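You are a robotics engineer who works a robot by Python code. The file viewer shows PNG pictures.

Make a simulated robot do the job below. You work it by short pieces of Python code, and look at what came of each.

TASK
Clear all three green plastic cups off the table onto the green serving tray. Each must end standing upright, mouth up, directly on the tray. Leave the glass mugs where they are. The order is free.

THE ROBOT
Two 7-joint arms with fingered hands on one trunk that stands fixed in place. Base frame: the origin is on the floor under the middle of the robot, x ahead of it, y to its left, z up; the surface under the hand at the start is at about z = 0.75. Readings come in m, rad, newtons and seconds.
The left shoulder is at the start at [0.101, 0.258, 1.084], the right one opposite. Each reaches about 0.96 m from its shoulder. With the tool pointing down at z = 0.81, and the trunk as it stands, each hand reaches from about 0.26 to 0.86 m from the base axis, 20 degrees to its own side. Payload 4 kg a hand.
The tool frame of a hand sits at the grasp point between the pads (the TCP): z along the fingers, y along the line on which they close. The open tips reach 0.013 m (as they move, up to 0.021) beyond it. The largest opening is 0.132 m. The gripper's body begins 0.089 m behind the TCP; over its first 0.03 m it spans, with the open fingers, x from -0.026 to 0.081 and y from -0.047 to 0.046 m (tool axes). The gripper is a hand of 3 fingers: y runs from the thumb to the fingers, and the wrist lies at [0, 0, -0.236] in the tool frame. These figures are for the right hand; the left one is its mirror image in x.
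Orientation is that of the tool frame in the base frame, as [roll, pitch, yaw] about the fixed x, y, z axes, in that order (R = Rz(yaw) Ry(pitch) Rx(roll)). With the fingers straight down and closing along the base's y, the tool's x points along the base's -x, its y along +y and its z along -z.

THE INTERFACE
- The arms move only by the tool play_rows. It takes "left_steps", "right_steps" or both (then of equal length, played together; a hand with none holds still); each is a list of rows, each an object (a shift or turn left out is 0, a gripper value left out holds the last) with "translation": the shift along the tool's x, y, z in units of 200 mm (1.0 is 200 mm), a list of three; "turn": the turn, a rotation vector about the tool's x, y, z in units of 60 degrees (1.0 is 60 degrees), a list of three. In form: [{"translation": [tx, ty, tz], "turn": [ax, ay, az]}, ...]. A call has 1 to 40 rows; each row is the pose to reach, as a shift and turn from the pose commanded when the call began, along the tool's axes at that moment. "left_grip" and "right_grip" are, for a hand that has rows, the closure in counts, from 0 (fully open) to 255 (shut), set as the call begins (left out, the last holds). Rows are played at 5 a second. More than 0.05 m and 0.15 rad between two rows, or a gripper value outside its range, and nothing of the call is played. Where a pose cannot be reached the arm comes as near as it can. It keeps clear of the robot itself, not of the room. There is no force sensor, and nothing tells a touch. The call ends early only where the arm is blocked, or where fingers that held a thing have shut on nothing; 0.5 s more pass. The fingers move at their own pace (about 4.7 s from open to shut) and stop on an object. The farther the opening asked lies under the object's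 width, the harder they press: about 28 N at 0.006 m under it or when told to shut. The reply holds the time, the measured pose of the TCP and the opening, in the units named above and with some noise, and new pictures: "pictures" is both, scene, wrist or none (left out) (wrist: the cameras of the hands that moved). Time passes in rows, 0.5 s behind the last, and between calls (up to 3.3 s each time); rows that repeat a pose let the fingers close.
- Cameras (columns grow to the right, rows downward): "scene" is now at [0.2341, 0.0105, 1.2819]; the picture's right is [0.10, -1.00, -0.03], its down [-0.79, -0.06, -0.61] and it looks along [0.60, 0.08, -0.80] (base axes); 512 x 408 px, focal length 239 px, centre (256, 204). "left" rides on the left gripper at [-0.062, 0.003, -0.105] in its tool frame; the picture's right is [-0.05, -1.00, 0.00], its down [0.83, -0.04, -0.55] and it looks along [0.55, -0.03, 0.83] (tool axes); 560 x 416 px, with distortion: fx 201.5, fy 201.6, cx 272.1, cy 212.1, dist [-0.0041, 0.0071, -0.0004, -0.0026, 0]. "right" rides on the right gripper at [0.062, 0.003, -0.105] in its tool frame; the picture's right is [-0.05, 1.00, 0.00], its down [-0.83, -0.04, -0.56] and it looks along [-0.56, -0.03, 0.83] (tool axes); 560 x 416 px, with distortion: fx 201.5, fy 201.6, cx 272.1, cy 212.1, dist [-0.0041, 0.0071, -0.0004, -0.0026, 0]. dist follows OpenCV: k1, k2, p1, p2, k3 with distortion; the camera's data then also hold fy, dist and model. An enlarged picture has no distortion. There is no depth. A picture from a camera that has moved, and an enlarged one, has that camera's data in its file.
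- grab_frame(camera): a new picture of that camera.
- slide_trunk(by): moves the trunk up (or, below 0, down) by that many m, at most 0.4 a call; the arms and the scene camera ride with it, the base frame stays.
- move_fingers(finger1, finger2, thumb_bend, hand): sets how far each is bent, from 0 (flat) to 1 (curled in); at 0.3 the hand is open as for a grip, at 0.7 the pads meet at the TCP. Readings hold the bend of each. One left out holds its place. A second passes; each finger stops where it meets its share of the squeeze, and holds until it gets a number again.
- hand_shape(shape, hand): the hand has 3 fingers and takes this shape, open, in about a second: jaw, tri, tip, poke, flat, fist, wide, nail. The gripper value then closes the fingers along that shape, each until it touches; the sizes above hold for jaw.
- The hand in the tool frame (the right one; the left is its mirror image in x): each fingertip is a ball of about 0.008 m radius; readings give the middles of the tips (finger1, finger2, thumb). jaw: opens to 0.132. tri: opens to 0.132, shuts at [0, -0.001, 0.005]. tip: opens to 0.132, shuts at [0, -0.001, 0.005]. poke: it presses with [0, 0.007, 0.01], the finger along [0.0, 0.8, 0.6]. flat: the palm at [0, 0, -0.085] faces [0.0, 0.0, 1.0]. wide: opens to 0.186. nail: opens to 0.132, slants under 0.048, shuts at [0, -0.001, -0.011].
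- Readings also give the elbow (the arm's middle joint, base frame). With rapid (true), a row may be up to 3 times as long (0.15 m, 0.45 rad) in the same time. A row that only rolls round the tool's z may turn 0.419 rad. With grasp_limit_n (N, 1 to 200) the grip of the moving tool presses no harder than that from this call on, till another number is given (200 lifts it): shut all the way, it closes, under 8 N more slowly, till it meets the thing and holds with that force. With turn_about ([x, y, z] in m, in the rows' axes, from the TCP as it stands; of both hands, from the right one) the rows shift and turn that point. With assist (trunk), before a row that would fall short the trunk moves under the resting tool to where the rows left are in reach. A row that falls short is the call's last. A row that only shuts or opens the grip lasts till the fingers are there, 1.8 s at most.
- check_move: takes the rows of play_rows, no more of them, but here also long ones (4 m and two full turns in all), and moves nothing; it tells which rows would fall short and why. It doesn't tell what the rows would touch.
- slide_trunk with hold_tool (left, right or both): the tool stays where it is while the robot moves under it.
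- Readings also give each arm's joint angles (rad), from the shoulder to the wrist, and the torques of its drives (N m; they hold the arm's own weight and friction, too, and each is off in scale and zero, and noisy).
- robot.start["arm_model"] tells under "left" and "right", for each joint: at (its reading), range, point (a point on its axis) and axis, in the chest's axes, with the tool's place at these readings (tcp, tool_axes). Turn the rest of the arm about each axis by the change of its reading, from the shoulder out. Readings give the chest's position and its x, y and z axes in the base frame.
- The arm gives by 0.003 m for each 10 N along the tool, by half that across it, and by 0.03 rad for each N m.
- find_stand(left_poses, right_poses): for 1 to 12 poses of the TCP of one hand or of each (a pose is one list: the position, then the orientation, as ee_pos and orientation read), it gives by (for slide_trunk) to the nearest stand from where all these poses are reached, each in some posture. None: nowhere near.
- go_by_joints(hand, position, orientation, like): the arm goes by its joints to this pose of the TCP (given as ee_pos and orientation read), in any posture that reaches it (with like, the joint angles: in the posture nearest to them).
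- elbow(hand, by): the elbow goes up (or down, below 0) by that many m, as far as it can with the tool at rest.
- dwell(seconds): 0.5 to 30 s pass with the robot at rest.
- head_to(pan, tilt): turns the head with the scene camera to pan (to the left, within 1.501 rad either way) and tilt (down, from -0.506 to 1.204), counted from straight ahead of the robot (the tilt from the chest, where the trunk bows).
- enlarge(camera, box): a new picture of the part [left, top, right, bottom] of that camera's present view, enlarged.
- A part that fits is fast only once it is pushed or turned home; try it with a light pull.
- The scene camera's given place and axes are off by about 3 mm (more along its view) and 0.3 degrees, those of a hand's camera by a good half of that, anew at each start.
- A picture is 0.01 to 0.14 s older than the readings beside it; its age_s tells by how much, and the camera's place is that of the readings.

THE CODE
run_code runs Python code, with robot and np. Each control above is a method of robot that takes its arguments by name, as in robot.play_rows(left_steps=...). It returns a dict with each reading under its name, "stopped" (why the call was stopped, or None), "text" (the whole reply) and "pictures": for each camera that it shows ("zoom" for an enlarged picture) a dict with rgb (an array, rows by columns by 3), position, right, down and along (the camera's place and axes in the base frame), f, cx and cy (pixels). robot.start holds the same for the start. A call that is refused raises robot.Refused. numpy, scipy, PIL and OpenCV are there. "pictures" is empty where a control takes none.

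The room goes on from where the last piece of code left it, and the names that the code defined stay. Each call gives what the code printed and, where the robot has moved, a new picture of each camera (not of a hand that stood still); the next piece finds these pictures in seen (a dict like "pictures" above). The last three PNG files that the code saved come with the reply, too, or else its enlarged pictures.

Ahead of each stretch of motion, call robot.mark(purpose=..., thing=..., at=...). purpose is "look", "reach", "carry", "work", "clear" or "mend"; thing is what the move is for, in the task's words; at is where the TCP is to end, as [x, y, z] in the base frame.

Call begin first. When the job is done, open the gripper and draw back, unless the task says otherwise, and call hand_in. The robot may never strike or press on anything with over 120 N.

Request:
begin()

```text
The code runs in /workdir/runs/start0.
time: 0.0
left_ee_pos: [0.5513, 0.3946, 1.0212]
left_orientation: [-3.141, -0.002, 3.141]
left_gripper_width: 0.1319
left_shape: jaw
left_bend: [0.3, 0.3, 0.3]
left_fingertips: [[-0.0117, 0.0743, 0.0054], [0.0121, 0.0743, 0.0044], [-0.0004, -0.0745, 0.0039]]
left_joint angles: [1.881, 1.19, -1.155, 1.607, -1.543, 2.012, -1.145]
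left_joint torques: [14.11, -0.52, 9.49, 0.88, 0.56, 0.15, 0.07]
left_elbow: [0.2518, 0.5647, 1.1015]
right_ee_pos: [0.6642, -0.0745, 1.0453]
right_orientation: [-3.138, -0.001, 3.141]
right_gripper_width: 0.132
right_shape: jaw
right_bend: [0.3, 0.3, 0.3]
right_fingertips: [[0.0118, 0.0736, 0.0049], [-0.0113, 0.0747, 0.0051], [-0.0004, -0.0752, 0.0041]]
right_joint angles: [1.934, 0.326, -1.161, 1.44, 1.593, -2.014, -0.436]
right_joint torques: [24.03, 0.11, 8.82, 0.42, -0.73, -0.01, 0.07]
right_elbow: [0.4296, -0.3377, 1.1232]
trunk travel left (down, up): [-0.132, 0.33]
chest position: [0.0684, 0.001, 1.0935]
chest axes: [[0.9602, -0.0006, -0.2793], [0.0002, 1.0, -0.0015], [0.2793, 0.0014, 0.9602]]
head pan, tilt: [0.099, 0.639]
at 0 s; pictures: scene, right, left
```

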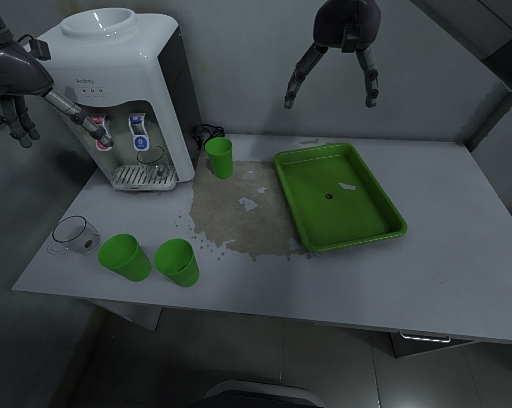

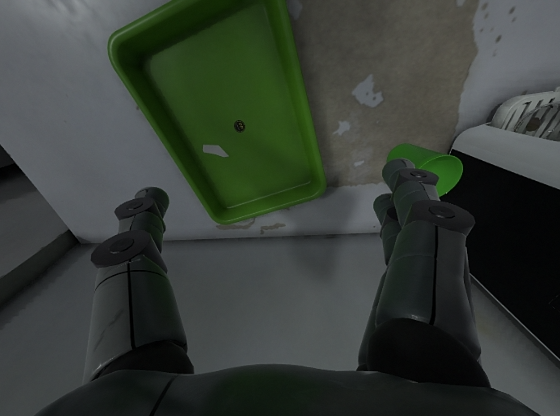

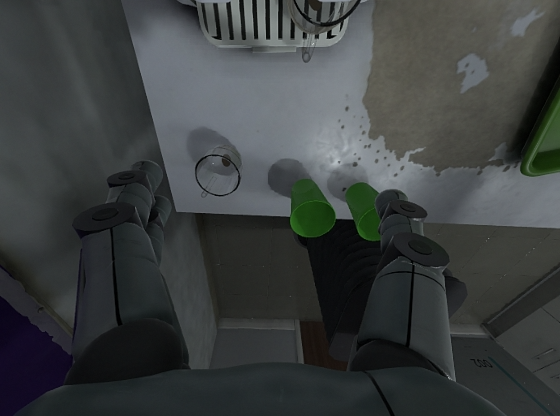

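```python
import pickle, json
from PIL import Image
S=robot.start
print(S.keys())
print(S['arm_model'])
for k,p in S['pictures'].items():
    print(k,{a:b for a,b in p.items() if a!='rgb'})
z1=robot.enlarge(camera='scene',box=[40,190,220,310])['pictures']['zoom']
z2=robot.enlarge(camera='scene',box=[160,110,280,200])['pictures']['zoom']
z3=robot.enlarge(camera='scene',box=[250,125,430,265])['pictures']['zoom']
for z in (z1,z2,z3): print(z['rgb'].shape,{a:b for a,b in z.items() if a!='rgb'})
```

```text
dict_keys(['stopped', 'text', 'time', 'left_ee_pos', 'left_orientation', 'left_gripper_width', 'left_shape', 'left_bend', 'left_fingertips', 'left_joint angles', 'left_joint torques', 'left_elbow', 'right_ee_pos', 'right_orientation', 'right_gripper_width', 'right_shape', 'right_bend', 'right_fingertips', 'right_joint angles', 'right_joint torques', 'right_elbow', 'trunk travel left (down, up)', 'chest position', 'chest axes', 'head pan, tilt', 'pictures', 'arm_model'])
{'left': {'at': [1.88094, 1.19066, -1.15471, 1.60692, -1.54252, 2.01254, -1.14563], 'range': [[-1.15192, 2.96706], [-0.40143, 2.56563], [-2.56563, 2.56563], [0.03491, 2.51327], [-2.86234, 2.86234], [-2.00713, 2.00713], [-3.00197, 3.00197]], 'point': [[0.0337, 0.1831, 0.0], [0.0337, 0.2566, 0.0001], [0.0696, 0.3512, 0.0119], [0.1748, 0.5612, 0.06], [0.2664, 0.5456, 0.141], [0.4101, 0.3918, 0.2961], [0.4257, 0.3919, 0.2434]], 'axis': [[0.0004, -1.0, -0.0014], [-0.3105, -0.0015, 0.9506], [-0.3523, -0.9286, -0.1165], [0.6408, -0.1486, -0.7532], [-0.6689, 0.3733, -0.6428], [0.3947, 0.9112, 0.1184], [-0.2834, -0.0019, 0.959]], 'slides': [False, False, False, False, False, False, False], 'tcp': [0.4771, 0.3922, 0.0694], 'tool_axes': [[-0.959, -0.0005, -0.2834], [-0.001, 1.0, 0.0017], [0.2834, 0.0019, -0.959]]}, 'right':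 {'at': [1.93435, 0.3269, -1.15977, 1.4399, 1.59436, -2.01394, -0.43633], 'range': [[-1.15192, 2.96706], [-0.40143, 2.56563], [-2.56563, 2.56563], [0.03491, 2.51327], [-2.86234, 2.86234], [-2.00713, 2.00713], [-3.00197, 3.00197]], 'point': [[0.0338, -0.1862, -0.0006], [0.0339, -0.2598, -0.0007], [0.1239, -0.2925, 0.0341], [0.338, -0.3415, 0.1304], [0.3942, -0.2576, 0.2011], [0.5126, -0.078, 0.3496], [0.5282, -0.0779, 0.2968]], 'axis': [[0.0004, -1.0, -0.0014], [0.3608, 0.0015, -0.9327], [0.8834, -0.3213, 0.3412], [-0.4502, -0.3797, 0.8082], [0.2442, 0.8182, 0.5205], [0.8692, -0.4227, 0.2566], [0.2837, 0.0013, -0.9589]], 'slides': [False, False, False, False, False, False, False], 'tcp': [0.5797, -0.0777, 0.1229], 'tool_axes': [[-0.9589, 0.0001, -0.2837], [-0.0002, 1.0, 0.0012], [0.2837, 0.0013, -0.9589]]}}
scene {'position': array([0.2341, 0.0105, 1.2819]), 'right': array([ 0.0953, -0.9951, -0.0263]), 'down': array([-0.7939, -0.06  , -0.6051]), 'along': array([ 0.6005,  0.0785, -0.7957]), 'f': 238.8, 'cx': 256.0, 'cy': 204.0, 'age_s': 0.023}
right {'position': array([ 0.6041, -0.0721,  1.1505]), 'right': array([ 0.0516,  0.9986, -0.0011]), 'down': array([ 0.832 , -0.0423,  0.5532]), 'along': array([ 0.5525, -0.0294, -0.8331]), 'f': 201.5, 'cx': 272.1, 'cy': 212.1, 'fy': 201.6, 'dist': array([-0.0041,  0.0071, -0.0004, -0.0026,  0.    ]), 'model': 'radial', 'age_s': 0.041}
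left {'position': array([0.6129, 0.398 , 1.1264]), 'right': array([ 0.0523, -0.9986,  0.0016]), 'down': array([-0.8304, -0.0427,  0.5556]), 'along': array([-0.5548, -0.0305, -0.8314]), 'f': 201.5, 'cx': 272.1, 'cy': 212.1, 'fy': 201.6, 'dist': array([-0.0041,  0.0071, -0.0004, -0.0026,  0.    ]), 'model': 'radial', 'age_s': 0.041}
(408, 512, 3) {'position': array([0.2341, 0.0105, 1.2819]), 'right': array([ 0.0953, -0.9951, -0.0263]), 'down': array([-0.7939, -0.06  , -0.6051]), 'along': array([ 0.6005,  0.0785, -0.7957]), 'f': 679.4, 'cx': 614.4, 'cy': 73.2, 'age_s': 0.023}
(408, 512, 3) {'position': array([0.2341, 0.0105, 1.2819]), 'right': array([ 0.0953, -0.9951, -0.0263]), 'down': array([-0.7939, -0.06  , -0.6051]), 'along': array([ 0.6005,  0.0785, -0.7957]), 'f': 1019.0, 'cx': 409.6, 'cy': 413.1, 'age_s': 0.023}
(408, 512, 3) {'position': array([0.2341, 0.0105, 1.2819]), 'right': array([ 0.0953, -0.9951, -0.0263]), 'down': array([-0.7939, -0.06  , -0.6051]), 'along': array([ 0.6005,  0.0785, -0.7957]), 'f': 679.4, 'cx': 17.1, 'cy': 229.6, 'age_s': 0.023}
at 0 s; pictures: 002_zoom.png, 003_zoom.png, 004_zoom.png
```

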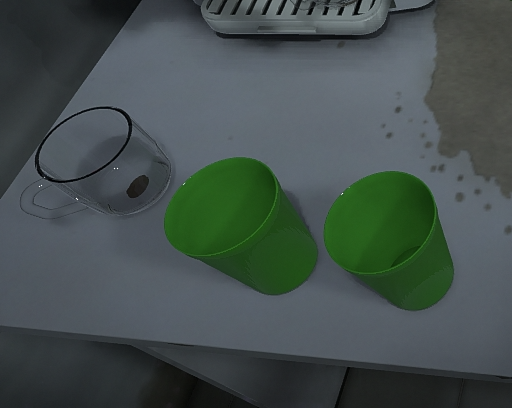

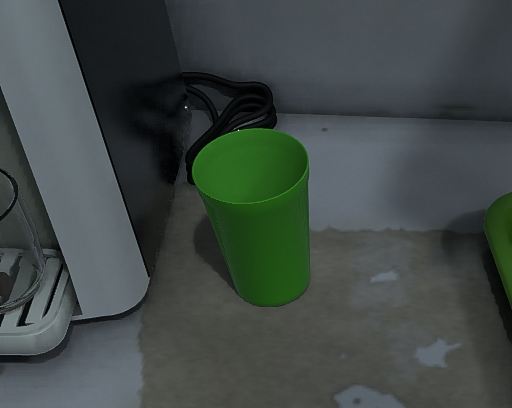

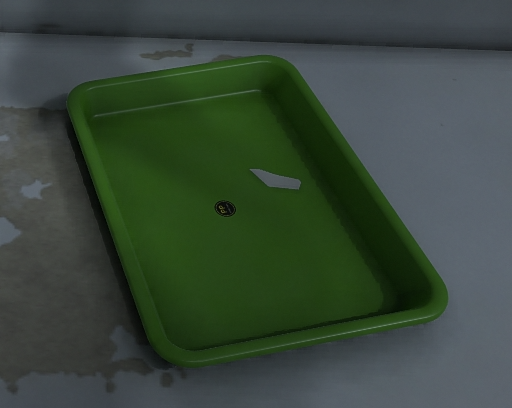

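```python
def Z(cam,box):
    return robot.enlarge(camera=cam,box=box)['pictures']['zoom']
za=Z('scene',[145,232,215,290])
zb=Z('left',[270,160,400,260])
zc=Z('right',[170,90,290,180])
def bright(im,g=0.6):
    return (255*(im/255.)**g).astype(np.uint8)
for n,z in (('a',za),('b',zb),('c',zc)):
    Image.fromarray(bright(z['rgb'])).resize((z['rgb'].shape[1]*2,z['rgb'].shape[0]*2),Image.LANCZOS).save(n+'.png')
```

```text
at 0 s; pictures: a.png, b.png, c.png
```

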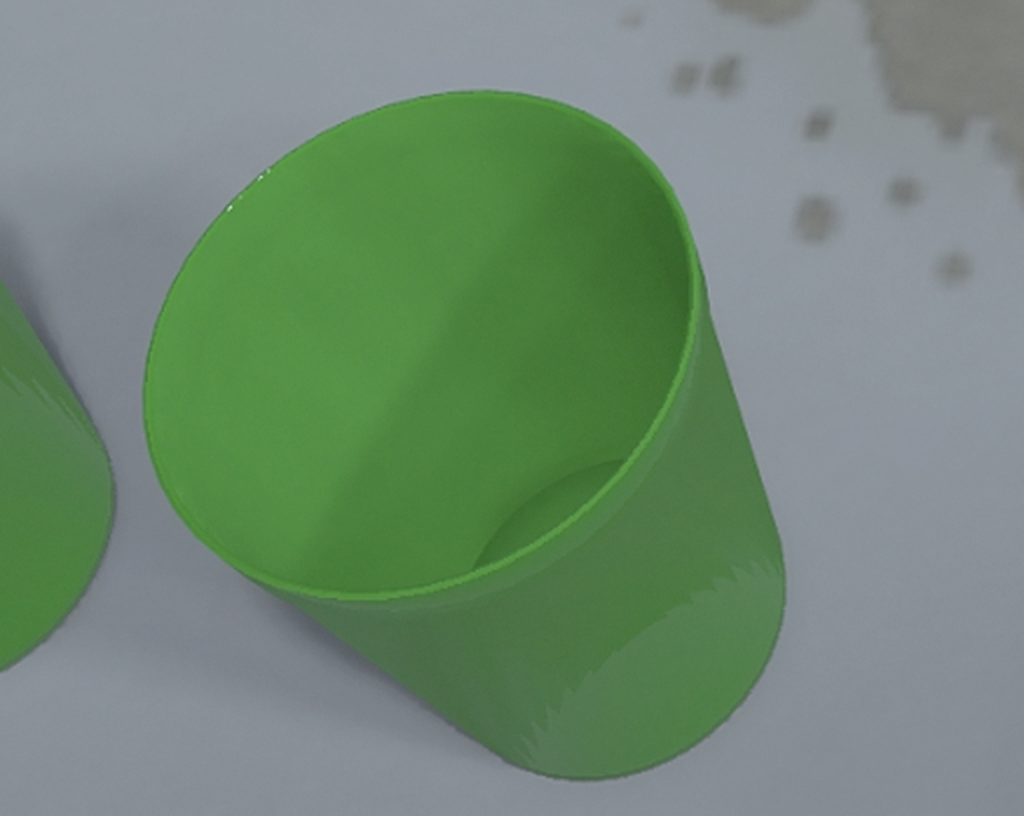

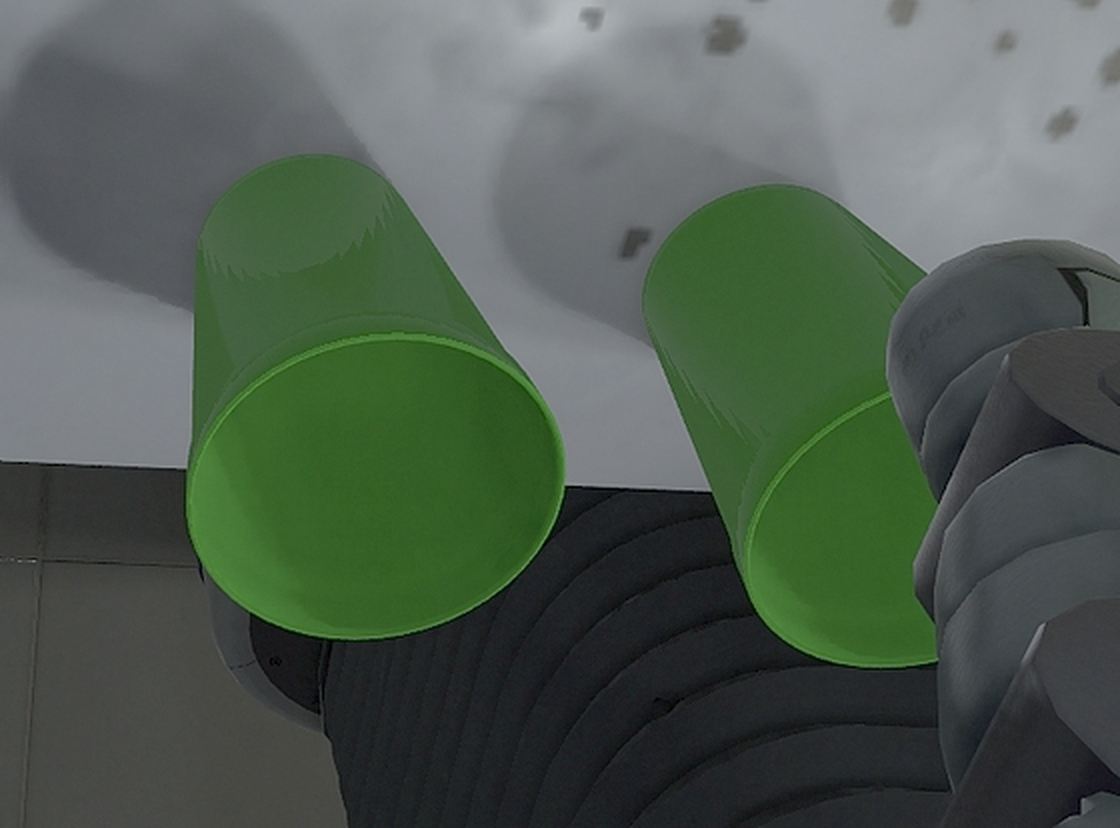

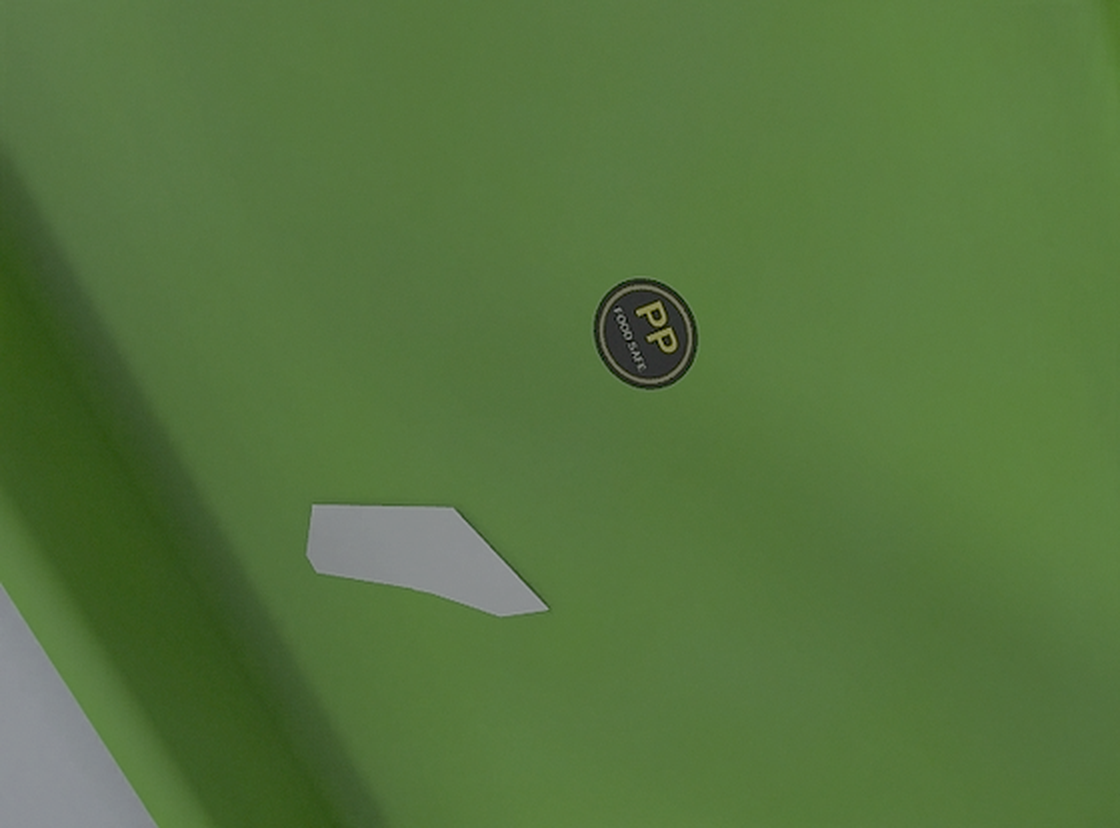

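```python
import cv2
from scipy.optimize import least_squares
from scipy.spatial.transform import Rotation as Rot, Slerp
def proj(p,P):
    P=np.atleast_2d(P)-p['position']
    x=P@p['right'];y=P@p['down'];z=P@p['along']
    u=x/z;v=y/z
    if p.get('dist') is not None:
        k1,k2,p1,p2,k3=p['dist'];r2=u*u+v*v;rad=1+k1*r2+k2*r2**2+k3*r2**3
        u,v=u*rad+2*p1*u*v+p2*(r2+2*u*u), v*rad+p1*(r2+2*v*v)+2*p2*u*v
    return np.stack([p['cx']+p['f']*u,p['cy']+p.get('fy',p['f'])*v],1)
def ray(p,uv):
    u=(uv[0]-p['cx'])/p['f'];v=(uv[1]-p['cy'])/p.get('fy',p['f'])
    if p.get('dist') is not None:
        K=np.array([[p['f'],0,p['cx']],[0,p['fy'],p['cy']],[0,0,1]])
        u,v=cv2.undistortPoints(np.array([[uv]],float),K,np.array(p['dist']))[0,0]
    d=p['along']+u*p['right']+v*p['down']
    return d/np.linalg.norm(d)
def onz(p,uv,z):
    d=ray(p,uv);return p['position']+d*(z-p['position'][2])/d[2]
def tri(*obs):
    A=np.zeros((3,3));b=np.zeros(3)
    for p,uv in obs:
        d=ray(p,uv);M=np.eye(3)-np.outer(d,d);A+=M;b+=M@p['position']
    X=np.linalg.solve(A,b)
    return X,[float(np.linalg.norm(np.cross(X-p['position'],ray(p,uv)))) for p,uv in obs]
def gmask(im):
    im=cv2.GaussianBlur(im.astype(np.float32),(0,0),0.7)
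    return ((im[...,1]-im[...,2])>16)&((im[...,1]-im[...,0])>12)
def contour(p,seed):
    m=gmask(p['rgb']).astype(np.uint8)
    m=cv2.morphologyEx(m,cv2.MORPH_OPEN,np.ones((3,3),np.uint8))
    n,l=cv2.connectedComponents(m)
    mm=(l==l[seed[1],seed[0]]).astype(np.uint8)
    c=max(cv2.findContours(mm,cv2.RETR_EXTERNAL,cv2.CHAIN_APPROX_NONE)[0],key=len)[:,0,:].astype(float)+0.5
    return c
th=np.linspace(0,2*np.pi,120,endpoint=False)
def circ(x,y,z,r): return np.stack([x+r*np.cos(th),y+r*np.sin(th),z+0*th],1)
def sil_res(p,c,x,y,z0,h,rb,rt):
    pts=proj(p,np.vstack([circ(x,y,z0,rb),circ(x,y,z0+h,rt)])).astype(np.float32)
    hull=cv2.convexHull(pts)
    return np.array([cv2.pointPolygonTest(hull,(float(a),float(b)),True)-0.5 for a,b in c])
zr=Z('right',[370,125,480,207])
Image.fromarray(bright(zr['rgb'])).save('a.png')
cA=contour(z1,(230,210))[::4];cB=contour(z1,(380,220))[::4];cC=contour(z2,(260,230))[::4]
cAl=contour(zb,(180,240))[::4];cBl=contour(zb,(390,150));cBl=cBl[cBl[:,0]<430][::4]
def res(q):
    xa,ya,xb,yb,xc,yc,z0,h,rb,rt=q
    return np.concatenate([sil_res(z1,cA,xa,ya,z0,h,rb,rt),sil_res(z1,cB,xb,yb,z0,h,rb,rt),sil_res(z2,cC,xc,yc,z0,h,rb,rt),sil_res(zb,cAl,xa,ya,z0,h,rb,rt),sil_res(zb,cBl,xb,yb,z0,h,rb,rt)])
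q0=[*onz(z1,(280,258),.75)[:2],*onz(z1,(418,275),.75)[:2],*onz(z2,(273,282),.75)[:2],.75,.11,.027,.037]
print(q0)
r=least_squares(res,q0,diff_step=1e-3,loss='soft_l1',x_scale=0.01)
print(r.x.round(4),np.std(r.fun))
print('sticker',tri((z3,(225.5,208.5)),(zc,(645/2,333/2))))
print('patch',tri((z3,(249,169.5)),(zc,(550/2,609/2))))
```

```text
[np.float64(0.4236776161895426), np.float64(0.3204094301299105), np.float64(0.4193864355706074), np.float64(0.2019413387917592), np.float64(0.7477862072978969), np.float64(0.17402987347895915), 0.75, 0.11, 0.027, 0.037]
[0.4195 0.3191 0.4172 0.2027 0.751  0.1753 0.7491 0.1059 0.0272 0.0382] 2.047099318785545
sticker (array([ 0.67418703, -0.13838774,  0.75421289]), [0.0022574118941562507, 0.002257411894156276])
patch (array([ 0.72940284, -0.16729622,  0.75287906]), [0.0023257103822526084, 0.002325710382252505])
at 0 s; pictures: a.png
```

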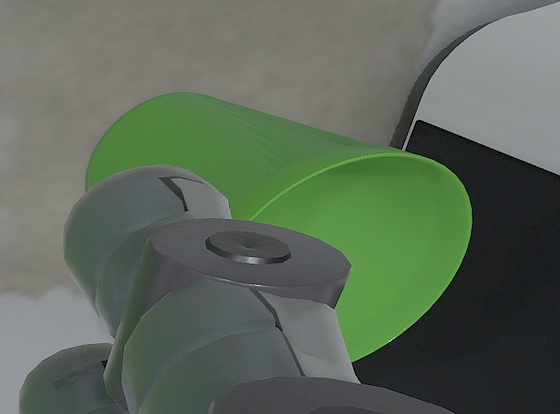

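```python
def pert(p,d):
    q=dict(p);R=Rot.from_rotvec(d[3:6]).as_matrix()
    q['position']=p['position']+d[:3]
    for k in('right','down','along'): q[k]=R@p[k]
    return q
cCr=contour(zr,(250,150))
cCr=cCr[((cCr[:,1]<160)&(cCr[:,0]<400))|(cCr[:,0]>365)][::4]
def res2(q):
    q=q-1
    xa,ya,xb,yb,xc,yc,z0,h,rb,rt=q[:10]
    ds,dl,dr=q[10:16],q[16:22],q[22:28]
    st=q[28:31];pa=q[31:34]
    a=(z0,h,rb,rt)
    out=[sil_res(pert(z1,ds),cA,xa,ya,*a),sil_res(pert(z1,ds),cB,xb,yb,*a),sil_res(pert(z2,ds),cC,xc,yc,*a),sil_res(pert(zb,dl),cAl,xa,ya,*a),sil_res(pert(zb,dl),cBl,xb,yb,*a),sil_res(pert(zr,dr),cCr,xc,yc,*a)]
    out=[o*0.4 for o in out]
    out+= [proj(pert(z3,ds),st)[0]-(225.5,208.5),proj(pert(zc,dr),st)[0]-(645/2,333/2),proj(pert(z3,ds),pa)[0]-(249,169.5),proj(pert(zc,dr),pa)[0]-(275,304.5)]
    out+=[ds/np.array([.003]*3+[.005]*3),dl/np.array([.002]*3+[.005]*3),dr/np.array([.002]*3+[.005]*3)]
    return np.concatenate(out)
q1=np.concatenate([r.x,np.zeros(18),[.674,-.138,.754,.729,-.167,.753]])+1
r2=least_squares(res2,q1,diff_step=1e-4,loss='soft_l1',x_scale=0.01)
Q=r2.x-1
print(Q[:10].round(4),Q[10:16].round(4),Q[16:22].round(4),Q[22:28].round(4),Q[28:].round(4),np.std(r2.fun[:-26])/0.4)
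ds,dl,dr=Q[10:16],Q[16:22],Q[22:28]
zs=Z('scene',[0,0,240,200]);zt=Z('right',[90,0,400,235]);zu=Z('right',[380,60,560,330])
for n,z in (('a',zs),('b',zt),('c',zu)):
    Image.fromarray(bright(z['rgb'])).resize((z['rgb'].shape[1]*2,z['rgb'].shape[0]*2),Image.LANCZOS).save(n+'.png')
```

```text
[0.4202 0.3194 0.4179 0.2035 0.7499 0.1785 0.7503 0.1056 0.0272 0.038 ] [-0.0003  0.0005  0.0003  0.0042  0.0006  0.0016] [ 0.0005 -0.0001  0.0006  0.0005 -0.0009 -0.    ] [-0.0004 -0.0001 -0.0008 -0.0039 -0.0038  0.0007] [ 0.6763 -0.1383  0.7504  0.7321 -0.1674  0.7489] 0.6014602916765475
at 0 s; pictures: a.png, b.png, c.png
```

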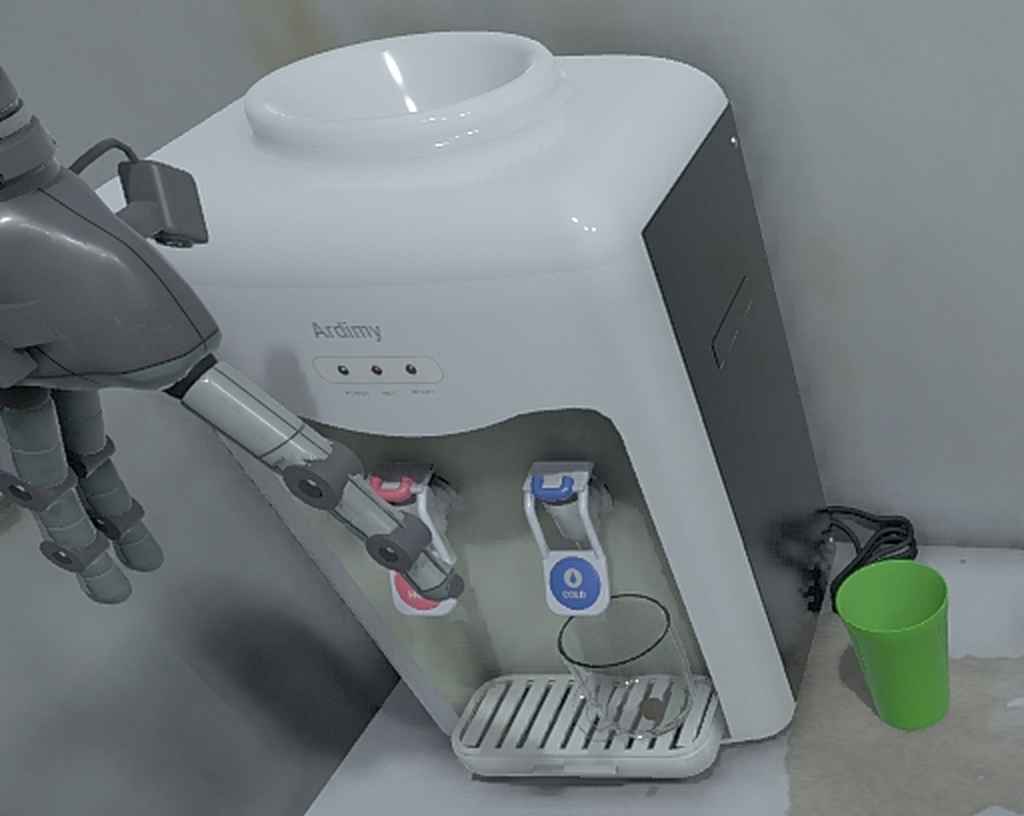

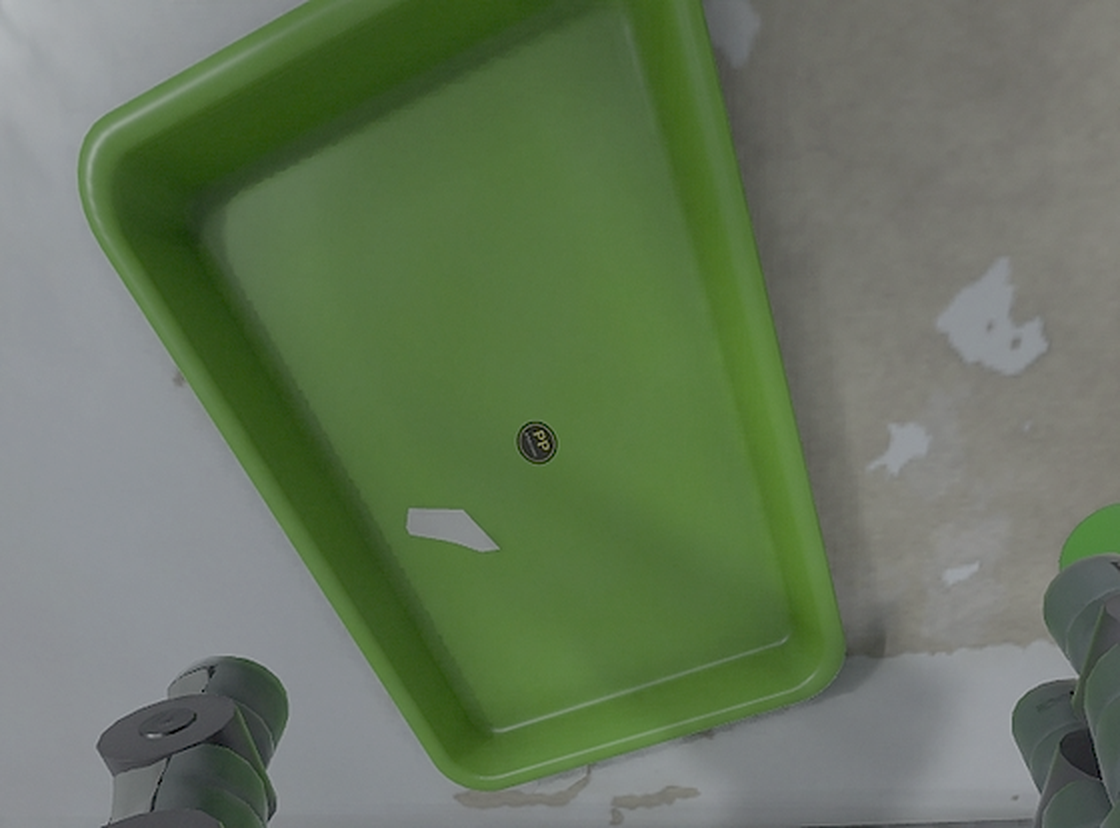

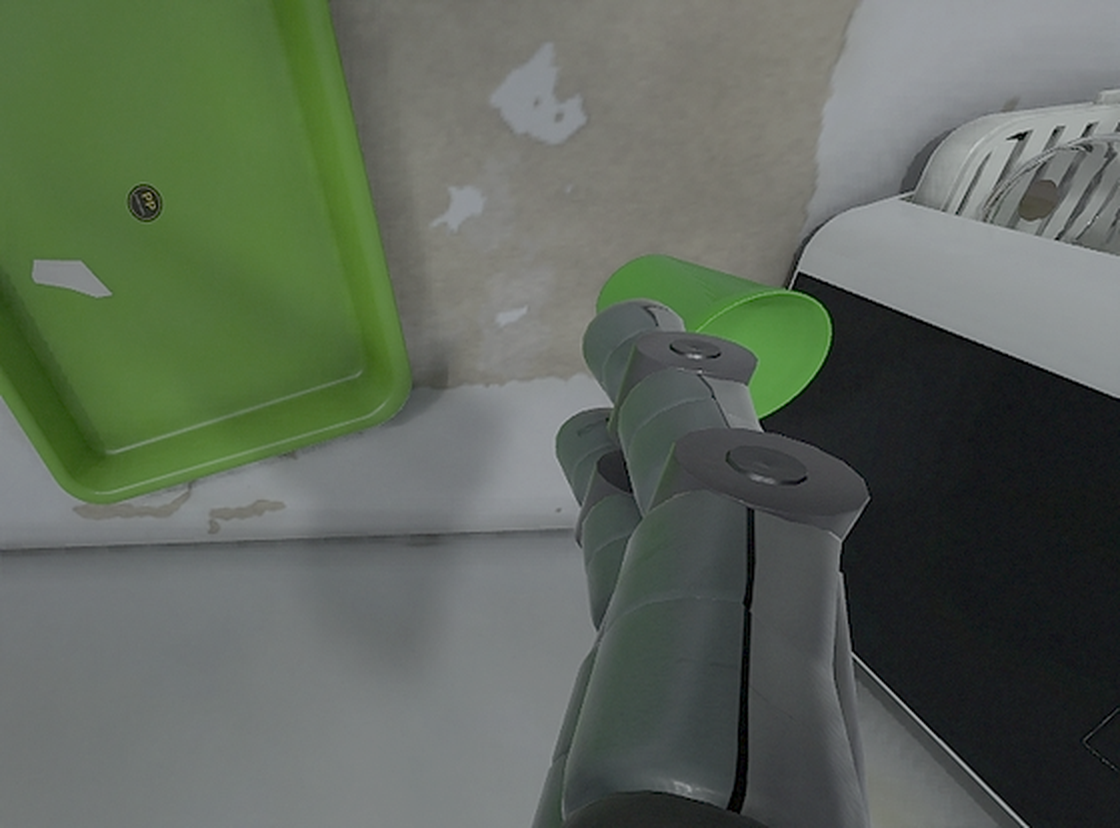

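```python
np.set_printoptions(precision=4,suppress=True,linewidth=160)
zs_,zt_,zu_,z3_,z1_=pert(zs,ds),pert(zt,dr),pert(zu,dr),pert(z3,ds),pert(z1,ds)
h=lambda a,b:(a/2,b/2)
print('disp side bottom front',tri((zs_,h(794,703)),(zu_,h(799,272))))
print('disp front', onz(zs_,h(760,741),.755), 'drip',onz(zs_,h(700,776),.755),onz(zs_,h(480,777),.755))
def ony(p,uv,y):
    d=ray(p,uv);return p['position']+d*(y-p['position'][1])/d[1]
for uv in [(643,234),(729,104),(826,500)]: print('side',ony(zs_,h(*uv),.255))
print('wall',onz(zu_,h(10,549),.75),onz(zu_,h(570,531),.75),onz(zs_,h(1000,548),.75))
print('tray floor (right cam)',[onz(zt_,h(*uv),.752) for uv in [(492,732),(790,640),(625,5),(215,210)]])
print('tray floor (scene)',[onz(z3_,uv,.752) for uv in [(261,91),(93,117),(175,348),(388,308)]])
for zz in (.78,.79,.8):
    print(zz,'rim R',[onz(zt_,h(*uv),zz)[:2] for uv in [(465,787),(838,680),(85,135),(750,250),(250,490)]])
    print(zz,'rim S',[onz(z3_,uv,zz)[:2] for uv in [(287,60),(70,92),(445,312),(110,240),(370,175),(170,362)]])
sl=pert(S['pictures']['left'],dl)
print('mug rim',tri((z1_,(84,144)),(sl,(218,175))))
print('table edge',onz(z1_,(5,326),.75),onz(z1_,(505,364),.75))
print('table spots',tri((zt_,h(868,467)),(pert(z2,ds),(460,345))))
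```

```text
disp side bottom front (array([0.7352, 0.2661, 0.7608]), [1.2524143049070535e-05, 1.2524143049220915e-05])
disp front [0.7003 0.2844 0.755 ] drip [0.6637 0.3187 0.755 ] [0.6513 0.4805 0.755 ]
side [0.7174 0.255  1.0921]
side [0.8658 0.255  1.1007]
side [0.8697 0.255  0.8459]
wall [ 0.948  -0.2934  0.75  ] [0.9502 0.1812 0.75  ] [0.9464 0.1361 0.75  ]
tray floor (right cam) [array([ 0.8537, -0.1931,  0.752 ]), array([0.7962, 0.0004, 0.752 ]), array([ 0.5167, -0.0804,  0.752 ]), array([ 0.5721, -0.2683,  0.752 ])]
tray floor (scene) [array([ 0.8519, -0.1926,  0.752 ]), array([ 0.7969, -0.0031,  0.752 ]), array([ 0.5163, -0.0816,  0.752 ]), array([ 0.571 , -0.2697,  0.752 ])]
0.78 rim R [array([ 0.8774, -0.2096]), array([0.8098, 0.0248]), array([ 0.5483, -0.2969]), array([ 0.5994, -0.032 ]), array([ 0.6862, -0.2812])]
0.78 rim S [array([ 0.8734, -0.2166]), array([0.8048, 0.0238]), array([ 0.553 , -0.3004]), array([ 0.6068, -0.0226]), array([ 0.7038, -0.2715]), array([ 0.4885, -0.0722])]
0.79 rim R [array([ 0.87  , -0.2059]), array([0.8042, 0.0222]), array([ 0.5498, -0.2908]), array([ 0.5995, -0.0331]), array([ 0.684 , -0.2755])]
0.79 rim S [array([ 0.8606, -0.2121]), array([0.7935, 0.0235]), array([ 0.5466, -0.2942]), array([ 0.5993, -0.0219]), array([ 0.6944, -0.2659]), array([ 0.4835, -0.0706])]
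0.8 rim R [array([ 0.8626, -0.2022]), array([0.7987, 0.0196]), array([ 0.5513, -0.2847]), array([ 0.5996, -0.0342]), array([ 0.6818, -0.2699])]
0.8 rim S [array([ 0.8479, -0.2076]), array([0.7821, 0.0233]), array([ 0.5403, -0.288 ]), array([ 0.5919, -0.0213]), array([ 0.685 , -0.2603]), array([ 0.4784, -0.0689])]
mug rim (array([0.4772, 0.4789, 0.8228]), [0.0013462249586308418, 0.0013462249586308483])
table edge [0.3503 0.5216 0.75  ] [0.3577 0.1214 0.75  ]
table spots (array([0.6983, 0.0374, 0.7477]), [0.00014062321260188007, 0.00014062321260197954])
at 0 s; pictures: none, as the robot has not moved
```

```python
A=np.array([.4202,.3194]);B=np.array([.4179,.2035]);C=np.array([.7499,.1785]);Z0=.750;H=.1056;RB=.0272;RT=.038
TC=np.array([.684,-.136]);ta=np.radians(15.6);TU=np.array([np.cos(ta),np.sin(ta)]);TV=np.array([-np.sin(ta),np.cos(ta)])
tray=lambda u,v:TC+u*TU+v*TV
RD=Rot.from_matrix(np.diag([-1.,1,-1]))
def ori(head,tilt=0): return Rot.from_euler('z',head,degrees=True)*Rot.from_euler('y',-tilt,degrees=True)*RD
cmd={s:(np.array(S[s+'_ee_pos']),Rot.from_euler('xyz',S[s+'_orientation'])) for s in('left','right')}
def rows(side,poses):
    p0,R0=cmd[side]
    return [{'translation':(R0.inv().apply(p-p0)/.2).tolist(),'turn':((R0.inv()*R).as_rotvec()/np.radians(60)).tolist()} for p,R in poses]
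def chk(side,poses):
    o=robot.check_move(**{side+'_steps':rows(side,poses)});return o['text']
P=lambda xy,z:np.array([xy[0],xy[1],z])
print('left wall',onz(S['pictures']['scene'],(90,342),0),onz(S['pictures']['left'],(215,315),0))
print('R C',chk('right',[(P([.698,.142],.887),ori(35,45)),(P(C,.823),ori(35,45)),(P(C,.88),ori(35,45)),(P(tray(.09,.03),.88),ori(15,45)),(P(tray(.09,.03),.825),ori(15,45))]))
print('R B',chk('right',[(P(B,.93),ori(60)),(P(B,.85),ori(60)),(P(tray(-.05,-.045),.91),ori(15)),(P(tray(-.05,-.045),.85),ori(15))]))
print('R A',chk('right',[(P(A,.93),ori(60)),(P(A,.85),ori(60))]))
for uv in[(-.09,.04),(0,.04),(-.09,-.045),(-.03,-.045)]:
    print('L',uv,tray(*uv),chk('left',[(P(B,.93),ori(-45)),(P(B,.85),ori(-45)),(P(B,.91),ori(-45)),(P(tray(*uv),.91),ori(-45)),(P(tray(*uv),.85),ori(-45))]))
zh=Z('scene',[270,0,400,120])
Image.fromarray(bright(zh['rgb'],.5)).resize((1024,816),Image.LANCZOS).save('a.png')
```

```text
left wall [ 0.3199  0.8471 -0.    ] [-1.4276  0.8698  0.    ]
R C every row is in reach
right fingertips at the last pose, as now bent (base frame): [[0.738, -0.013, 0.815], [0.755, -0.009, 0.832], [0.784, -0.155, 0.823]]
R B every row is in reach
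right fingertips at the last pose, as now bent (base frame): [[0.617, -0.125, 0.846], [0.64, -0.119, 0.846], [0.667, -0.266, 0.847]]
R A right hand would fall short: row 1, 2 (row 1: the arm would meet the robot's body; short by 0.052 m and 0.122 rad; no clear posture reaches the last pose from here; it does with the tool turned by [0.244, 0.07, 0.0] rad about the base axes; with assist the robot looks for a place from which the rows are in reach)
right fingertips at the last pose, as now bent (base frame): [[0.35, 0.345, 0.847], [0.362, 0.366, 0.847], [0.485, 0.281, 0.848]]
L (-0.09, 0.04) [ 0.5866 -0.1217] left hand would fall short: row 4, 5 (row 4: the arm would meet the other arm; short by 0.096 m and 0.0 rad; another posture of the arm reaches the last pose; with assist the robot looks for a place from which the rows are in reach)
left fingertips at the last pose, as now bent (base frame): [[0.647, -0.078, 0.847], [0.63, -0.061, 0.847], [0.533, -0.175, 0.848]]
L (0, 0.04) [ 0.6732 -0.0975] left hand would fall short: row 4, 5 (row 4: the arm would meet the other arm; short by 0.116 m and 0.0 rad; the last pose is in reach with the trunk moved by 0.05 m; with assist the robot looks for a place from which the rows are in reach)
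left fingertips at the last pose, as now bent (base frame): [[0.734, -0.054, 0.847], [0.717, -0.037, 0.847], [0.62, -0.151, 0.848]]
L (-0.09, -0.045) [ 0.6094 -0.2035] left hand would fall short: row 4, 5 (row 4: the arm would meet the other arm; short by 0.183 m and 0.0 rad; another posture of the arm reaches the last pose; with assist the robot looks for a place from which the rows are in reach)
left fingertips at the last pose, as now bent (base frame): [[0.67, -0.16, 0.847], [0.653, -0.143, 0.847], [0.556, -0.257, 0.848]]
L (-0.03, -0.045) [ 0.6672 -0.1874] left hand would fall short: row 4, 5 (row 4: the arm would meet the other arm; short by 0.191 m and 0.0 rad; no clear posture reaches the last pose from here; it does with the tool turned by [0.0, -0.262, 0.0] rad about the base axes; with assist the robot looks for a place from which the rows are in reach)
left fingertips at the last pose, as now bent (base frame): [[0.728, -0.144, 0.847], [0.711, -0.127, 0.847], [0.614, -0.241, 0.848]]
at 0 s; pictures: scene, a.png
```

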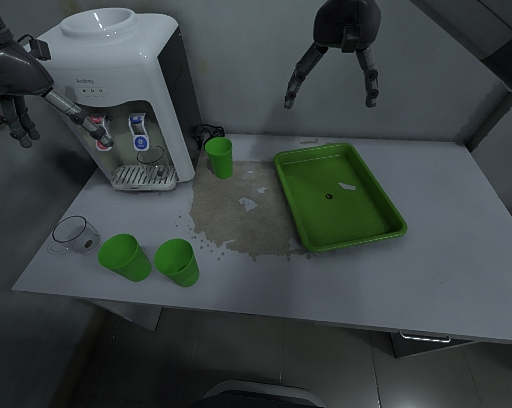

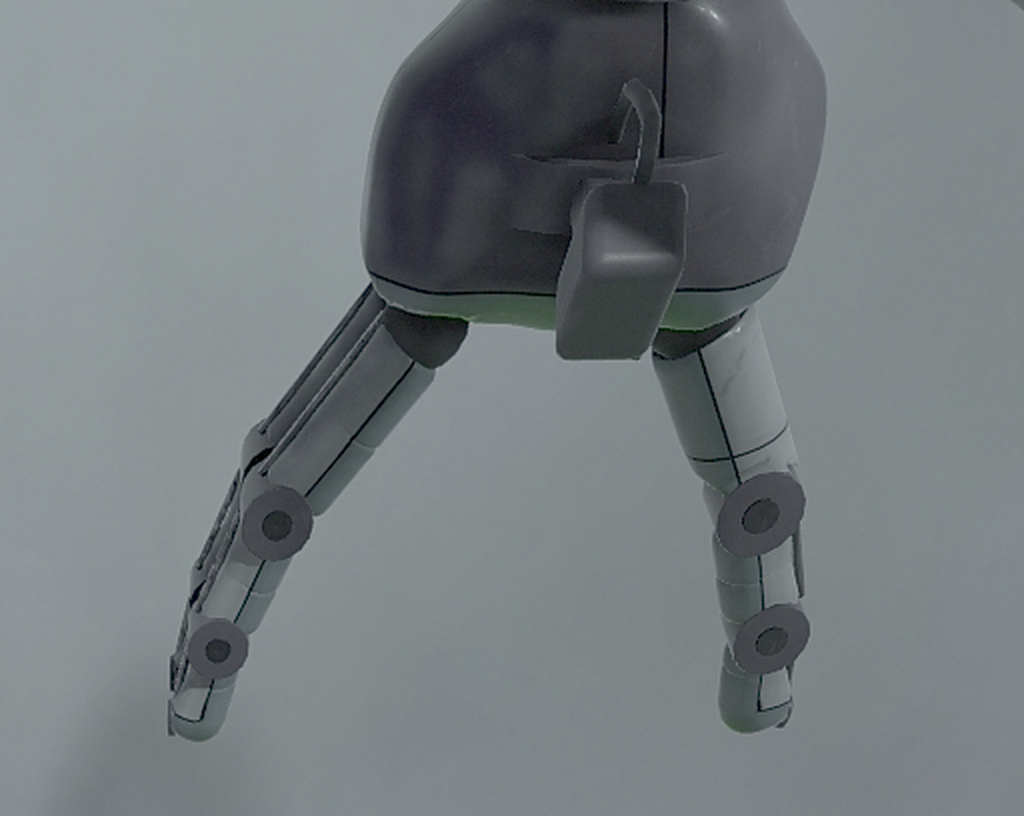

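```python
from scipy.interpolate import BSpline
def path(side,ctrl,Rend=None,step=.038,astep=.125,rwin=(0,1),nmin=3,start=None):
    p0,R0=start or cmd[side]
    pts=np.array([p0]+list(ctrl));k=min(2,len(pts)-1);n=len(pts)
    t=np.r_[[0]*k,np.linspace(0,1,n-k+1),[1]*k]
    D=BSpline(t,pts,k)(np.linspace(0,1,600));s=np.r_[0,np.cumsum(np.linalg.norm(np.diff(D,axis=0),axis=1))]
    Rend=R0 if Rend is None else Rend
    rv=(R0.inv()*Rend).as_rotvec()
    for N in range(nmin,41):
        x=np.linspace(0,1,401);v=np.clip(np.minimum(x/.2,(1-x)/.3),0,1)+.04;e=np.r_[0,np.cumsum((v[1:]+v[:-1])/2)];e/=e[-1]
        f=np.interp(np.arange(0,N+1)/N,x,e)
        Ps=np.stack([np.interp(f*s[-1],s,D[:,i]) for i in range(3)],1)
        g=np.clip((f-rwin[0])/(rwin[1]-rwin[0]),0,1)
        if np.linalg.norm(np.diff(Ps,axis=0),axis=1).max()<=step and np.diff(g).max()*np.linalg.norm(rv)<=astep: break
    return [(Ps[i],R0*Rot.from_rotvec(rv*g[i])) for i in range(1,N+1)]
last=S
def play(pictures='none',**kw):
    global last
    args={k:v for k,v in kw.items() if k not in('left','right')}
    for s in('left','right'):
        if s in kw: args[s+'_steps']=rows(s,kw[s])
    o=robot.play_rows(pictures=pictures,**args);last=o
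    print('t',o['time'],'stopped',o['stopped'])
    for s in('left','right'):
        if s in kw:
            cmd[s]=kw[s][-1]
            Rm=Rot.from_euler('xyz',o[s+'_orientation'])
            print(s,len(kw[s]),'rows; pos',o[s+'_ee_pos'],'err',np.array(o[s+'_ee_pos'])-cmd[s][0],'aerr',(Rm*cmd[s][1].inv()).as_rotvec(),'w',o[s+'_gripper_width'])
            print('  tips',o[s+'_fingertips'],'elbow',o[s+'_elbow'],'q',o[s+'_joint angles'],'tau',o[s+'_joint torques'])
    if o['stopped']: print(o['text'])
    return o
RC=ori(35,45);aC=RC.apply([0,0,1])
gC=P(C,.824)-.002*aC
pre=gC-.075*aC
pp=path('right',[pre-.07*aC+[0,0,.005],pre],RC,rwin=(0,.92))
print(len(pp),chk('right',pp))
robot.mark(purpose='reach',thing='green plastic cup beside the water dispenser',at=gC.tolist())
o=play(right=pp,right_grip=42)
print(o['text'])
```

```text
12 every row is in reach
right fingertips at the last pose, as now bent (base frame): [[0.658, 0.204, 0.869], [0.672, 0.214, 0.886], [0.75, 0.087, 0.877]]
t 3.5 stopped None
right 12 rows; pos [0.7049, 0.1463, 0.8808] err [-0.0004 -0.001   0.0024] aerr [ 0.0019  0.0042 -0.0013] w 0.1097
  tips [[0.0121, 0.0635, 0.0054], [-0.0124, 0.0632, 0.005], [0.0001, -0.0643, 0.0042]] elbow [0.4299, -0.3118, 1.0193] q [1.658, 0.248, -1.555, 1.689, 0.744, -1.063, -0.564] tau [22.66, -1.29, 10.25, 1.36, -1.09, 0.44, -0.02]
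time: 3.5
left_ee_pos: [0.5512, 0.3945, 1.0211]
left_orientation: [-3.141, -0.002, 3.141]
left_gripper_width: 0.1319
left_shape: jaw
left_bend: [0.3, 0.3, 0.3]
left_fingertips: [[-0.0117, 0.0743, 0.0054], [0.0121, 0.0743, 0.0044], [-0.0004, -0.0745, 0.0039]]
left_joint angles: [1.878, 1.189, -1.157, 1.606, -1.543, 2.011, -1.145]
left_joint torques: [13.81, -1.06, 9.46, 0.41, 0.43, 0.05, 0.12]
left_elbow: [0.2505, 0.5627, 1.1007]
right_ee_pos: [0.7049, 0.1463, 0.8808]
right_orientation: [3.136, 0.783, -2.536]
right_gripper_width: 0.1097
right_shape: jaw
right_bend: [0.37, 0.37, 0.37]
right_fingertips: [[0.0121, 0.0635, 0.0054], [-0.0124, 0.0632, 0.005], [0.0001, -0.0643, 0.0042]]
right_joint angles: [1.658, 0.248, -1.555, 1.689, 0.744, -1.063, -0.564]
right_joint torques: [22.66, -1.29, 10.25, 1.36, -1.09, 0.44, -0.02]
right_elbow: [0.4299, -0.3118, 1.0193]
right joints allow a turn about the tool's z of: [3.84, -3.491]
trunk travel left (down, up): [-0.132, 0.33]
chest position: [0.0672, 0.0022, 1.0944]
chest axes: [[0.9607, -0.0005, -0.2777], [0.0, 1.0, -0.0018], [0.2777, 0.0017, 0.9607]]
head pan, tilt: [0.099, 0.639]
at 4 s; pictures: scene, right
```

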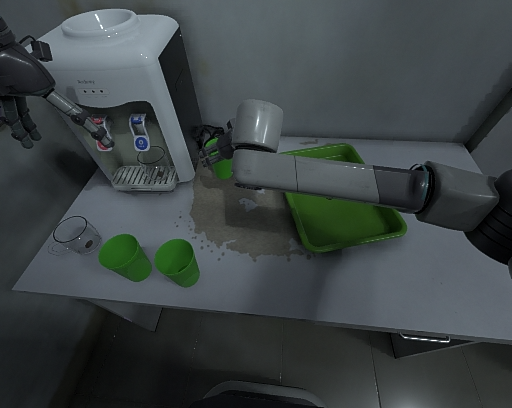

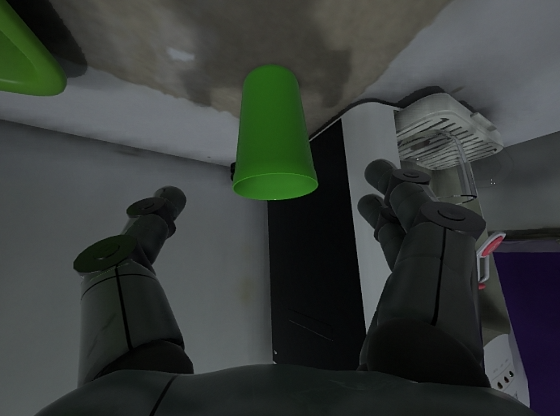

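```python
def fitcup(p,seed,xy,z0=Z0,sel=None,free_z=False):
    c=contour(p,seed)
    if sel is not None: c=c[sel(c)]
    c=c[::3]
    f=(lambda q:sil_res(p,c,q[0]-1,q[1]-1,q[2]-1,H,RB,RT)) if free_z else (lambda q:sil_res(p,c,q[0]-1,q[1]-1,z0,H,RB,RT))
    r=least_squares(f,np.r_[xy,z0][:3 if free_z else 2]+1,diff_step=1e-4,loss='cauchy',f_scale=2,x_scale=.01)
    return r.x-1,float(np.median(np.abs(r.fun)))
z=Z('right',[170,55,380,211])
print(fitcup(z,(280,200),C),fitcup(z,(280,200),C,free_z=True))
print(cmd['right'][0])
```

```text
(array([0.7516, 0.179 ]), 1.0115761363070228) (array([0.7509, 0.1785, 0.751 ]), 0.5089794346346812)
[0.7053 0.1473 0.8784]
at 4 s; pictures: 024_zoom.png
```

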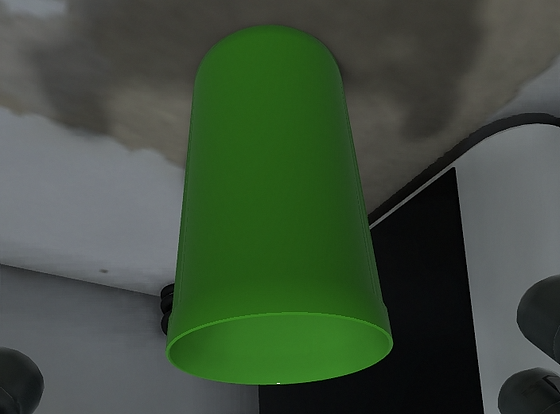

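```python
def sync(s): cmd[s]=(np.array(last[s+'_ee_pos']),cmd[s][1])
sync('right')
C=np.array([.751,.1787]);gC=P(C,.824)-.003*aC
o=play(right=path('right',[gC],step=.025))
o=play(right=[cmd['right']]*6,right_grip=255,grasp_limit_n=8)
print(o['right_bend'])
```

```text
t 5.0 stopped None
right 5 rows; pos [0.7482, 0.1769, 0.8259] err [-0.0011 -0.0006 -0.0002] aerr [ 0.0019  0.0042 -0.0013] w 0.1097
  tips [[0.0121, 0.0635, 0.0054], [-0.0124, 0.0632, 0.005], [0.0001, -0.0643, 0.0042]] elbow [0.4327, -0.2626, 1.0013] q [1.618, 0.103, -1.609, 1.408, 0.733, -0.922, -0.618] tau [23.17, -1.35, 9.7, 1.66, -1.15, 0.44, 0.09]
t 8.6 stopped None
right 6 rows; pos [0.7486, 0.177, 0.8257] err [-0.0007 -0.0005 -0.0004] aerr [ 0.0019  0.0042 -0.0013] w 0.0616
  tips [[0.0122, 0.0351, 0.0053], [-0.012, 0.0358, 0.0051], [-0.0003, -0.0433, 0.0038]] elbow [0.4327, -0.2626, 1.0013] q [1.618, 0.103, -1.609, 1.407, 0.735, -0.92, -0.618] tau [23.82, -1.87, 10.01, 1.45, -1.09, 0.46, -0.04]
[0.54, 0.53, 0.49]
at 9 s; pictures: scene, right
```

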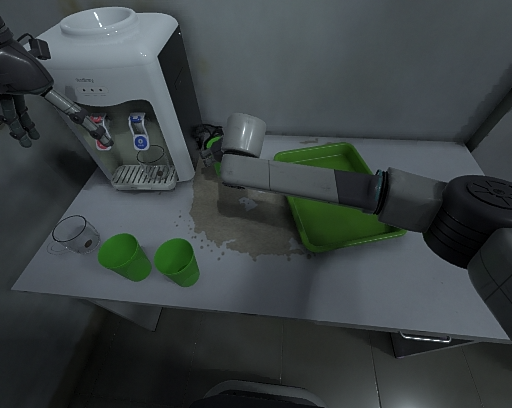

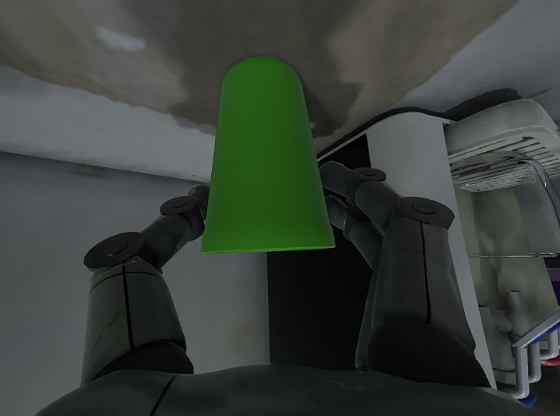

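```python
def cup_pts(b,rv):
    R=Rot.from_rotvec([rv[0],rv[1],0])
    return R.apply(np.vstack([circ(0,0,0,RB),circ(0,0,H,RT)]))+b
def hull_res(p,c,pts):
    hull=cv2.convexHull(proj(p,pts).astype(np.float32))
    return np.array([cv2.pointPolygonTest(hull,(float(a),float(b)),True)-0.5 for a,b in c])
def fitpose(obs,b0):
    f=lambda q:np.concatenate([hull_res(p,c,cup_pts(q[:3]-1,q[3:]-1)) for p,c in obs])
    r=least_squares(f,np.r_[b0,0,0]+1,diff_step=1e-4,loss='cauchy',f_scale=3,x_scale=.01)
    q=r.x-1
    return q[:3],np.degrees(q[3:]),float(np.median(np.abs(r.fun)))
z=Z('right',[110,40,420,270])
c=contour(z,(280,200))[::3]
print(fitpose([(z,c)],P(C,.75)))
Image.fromarray(bright(z['rgb'],.5)).resize((1120,832),Image.LANCZOS).save('a.png')
g=robot.grab_frame(camera='right');print(g['text'])
```

```text
(array([0.7531, 0.1726, 0.7501]), array([-1.1871,  1.354 ]), 0.4407688914122144)
taken
at 9 s; pictures: a.png
```

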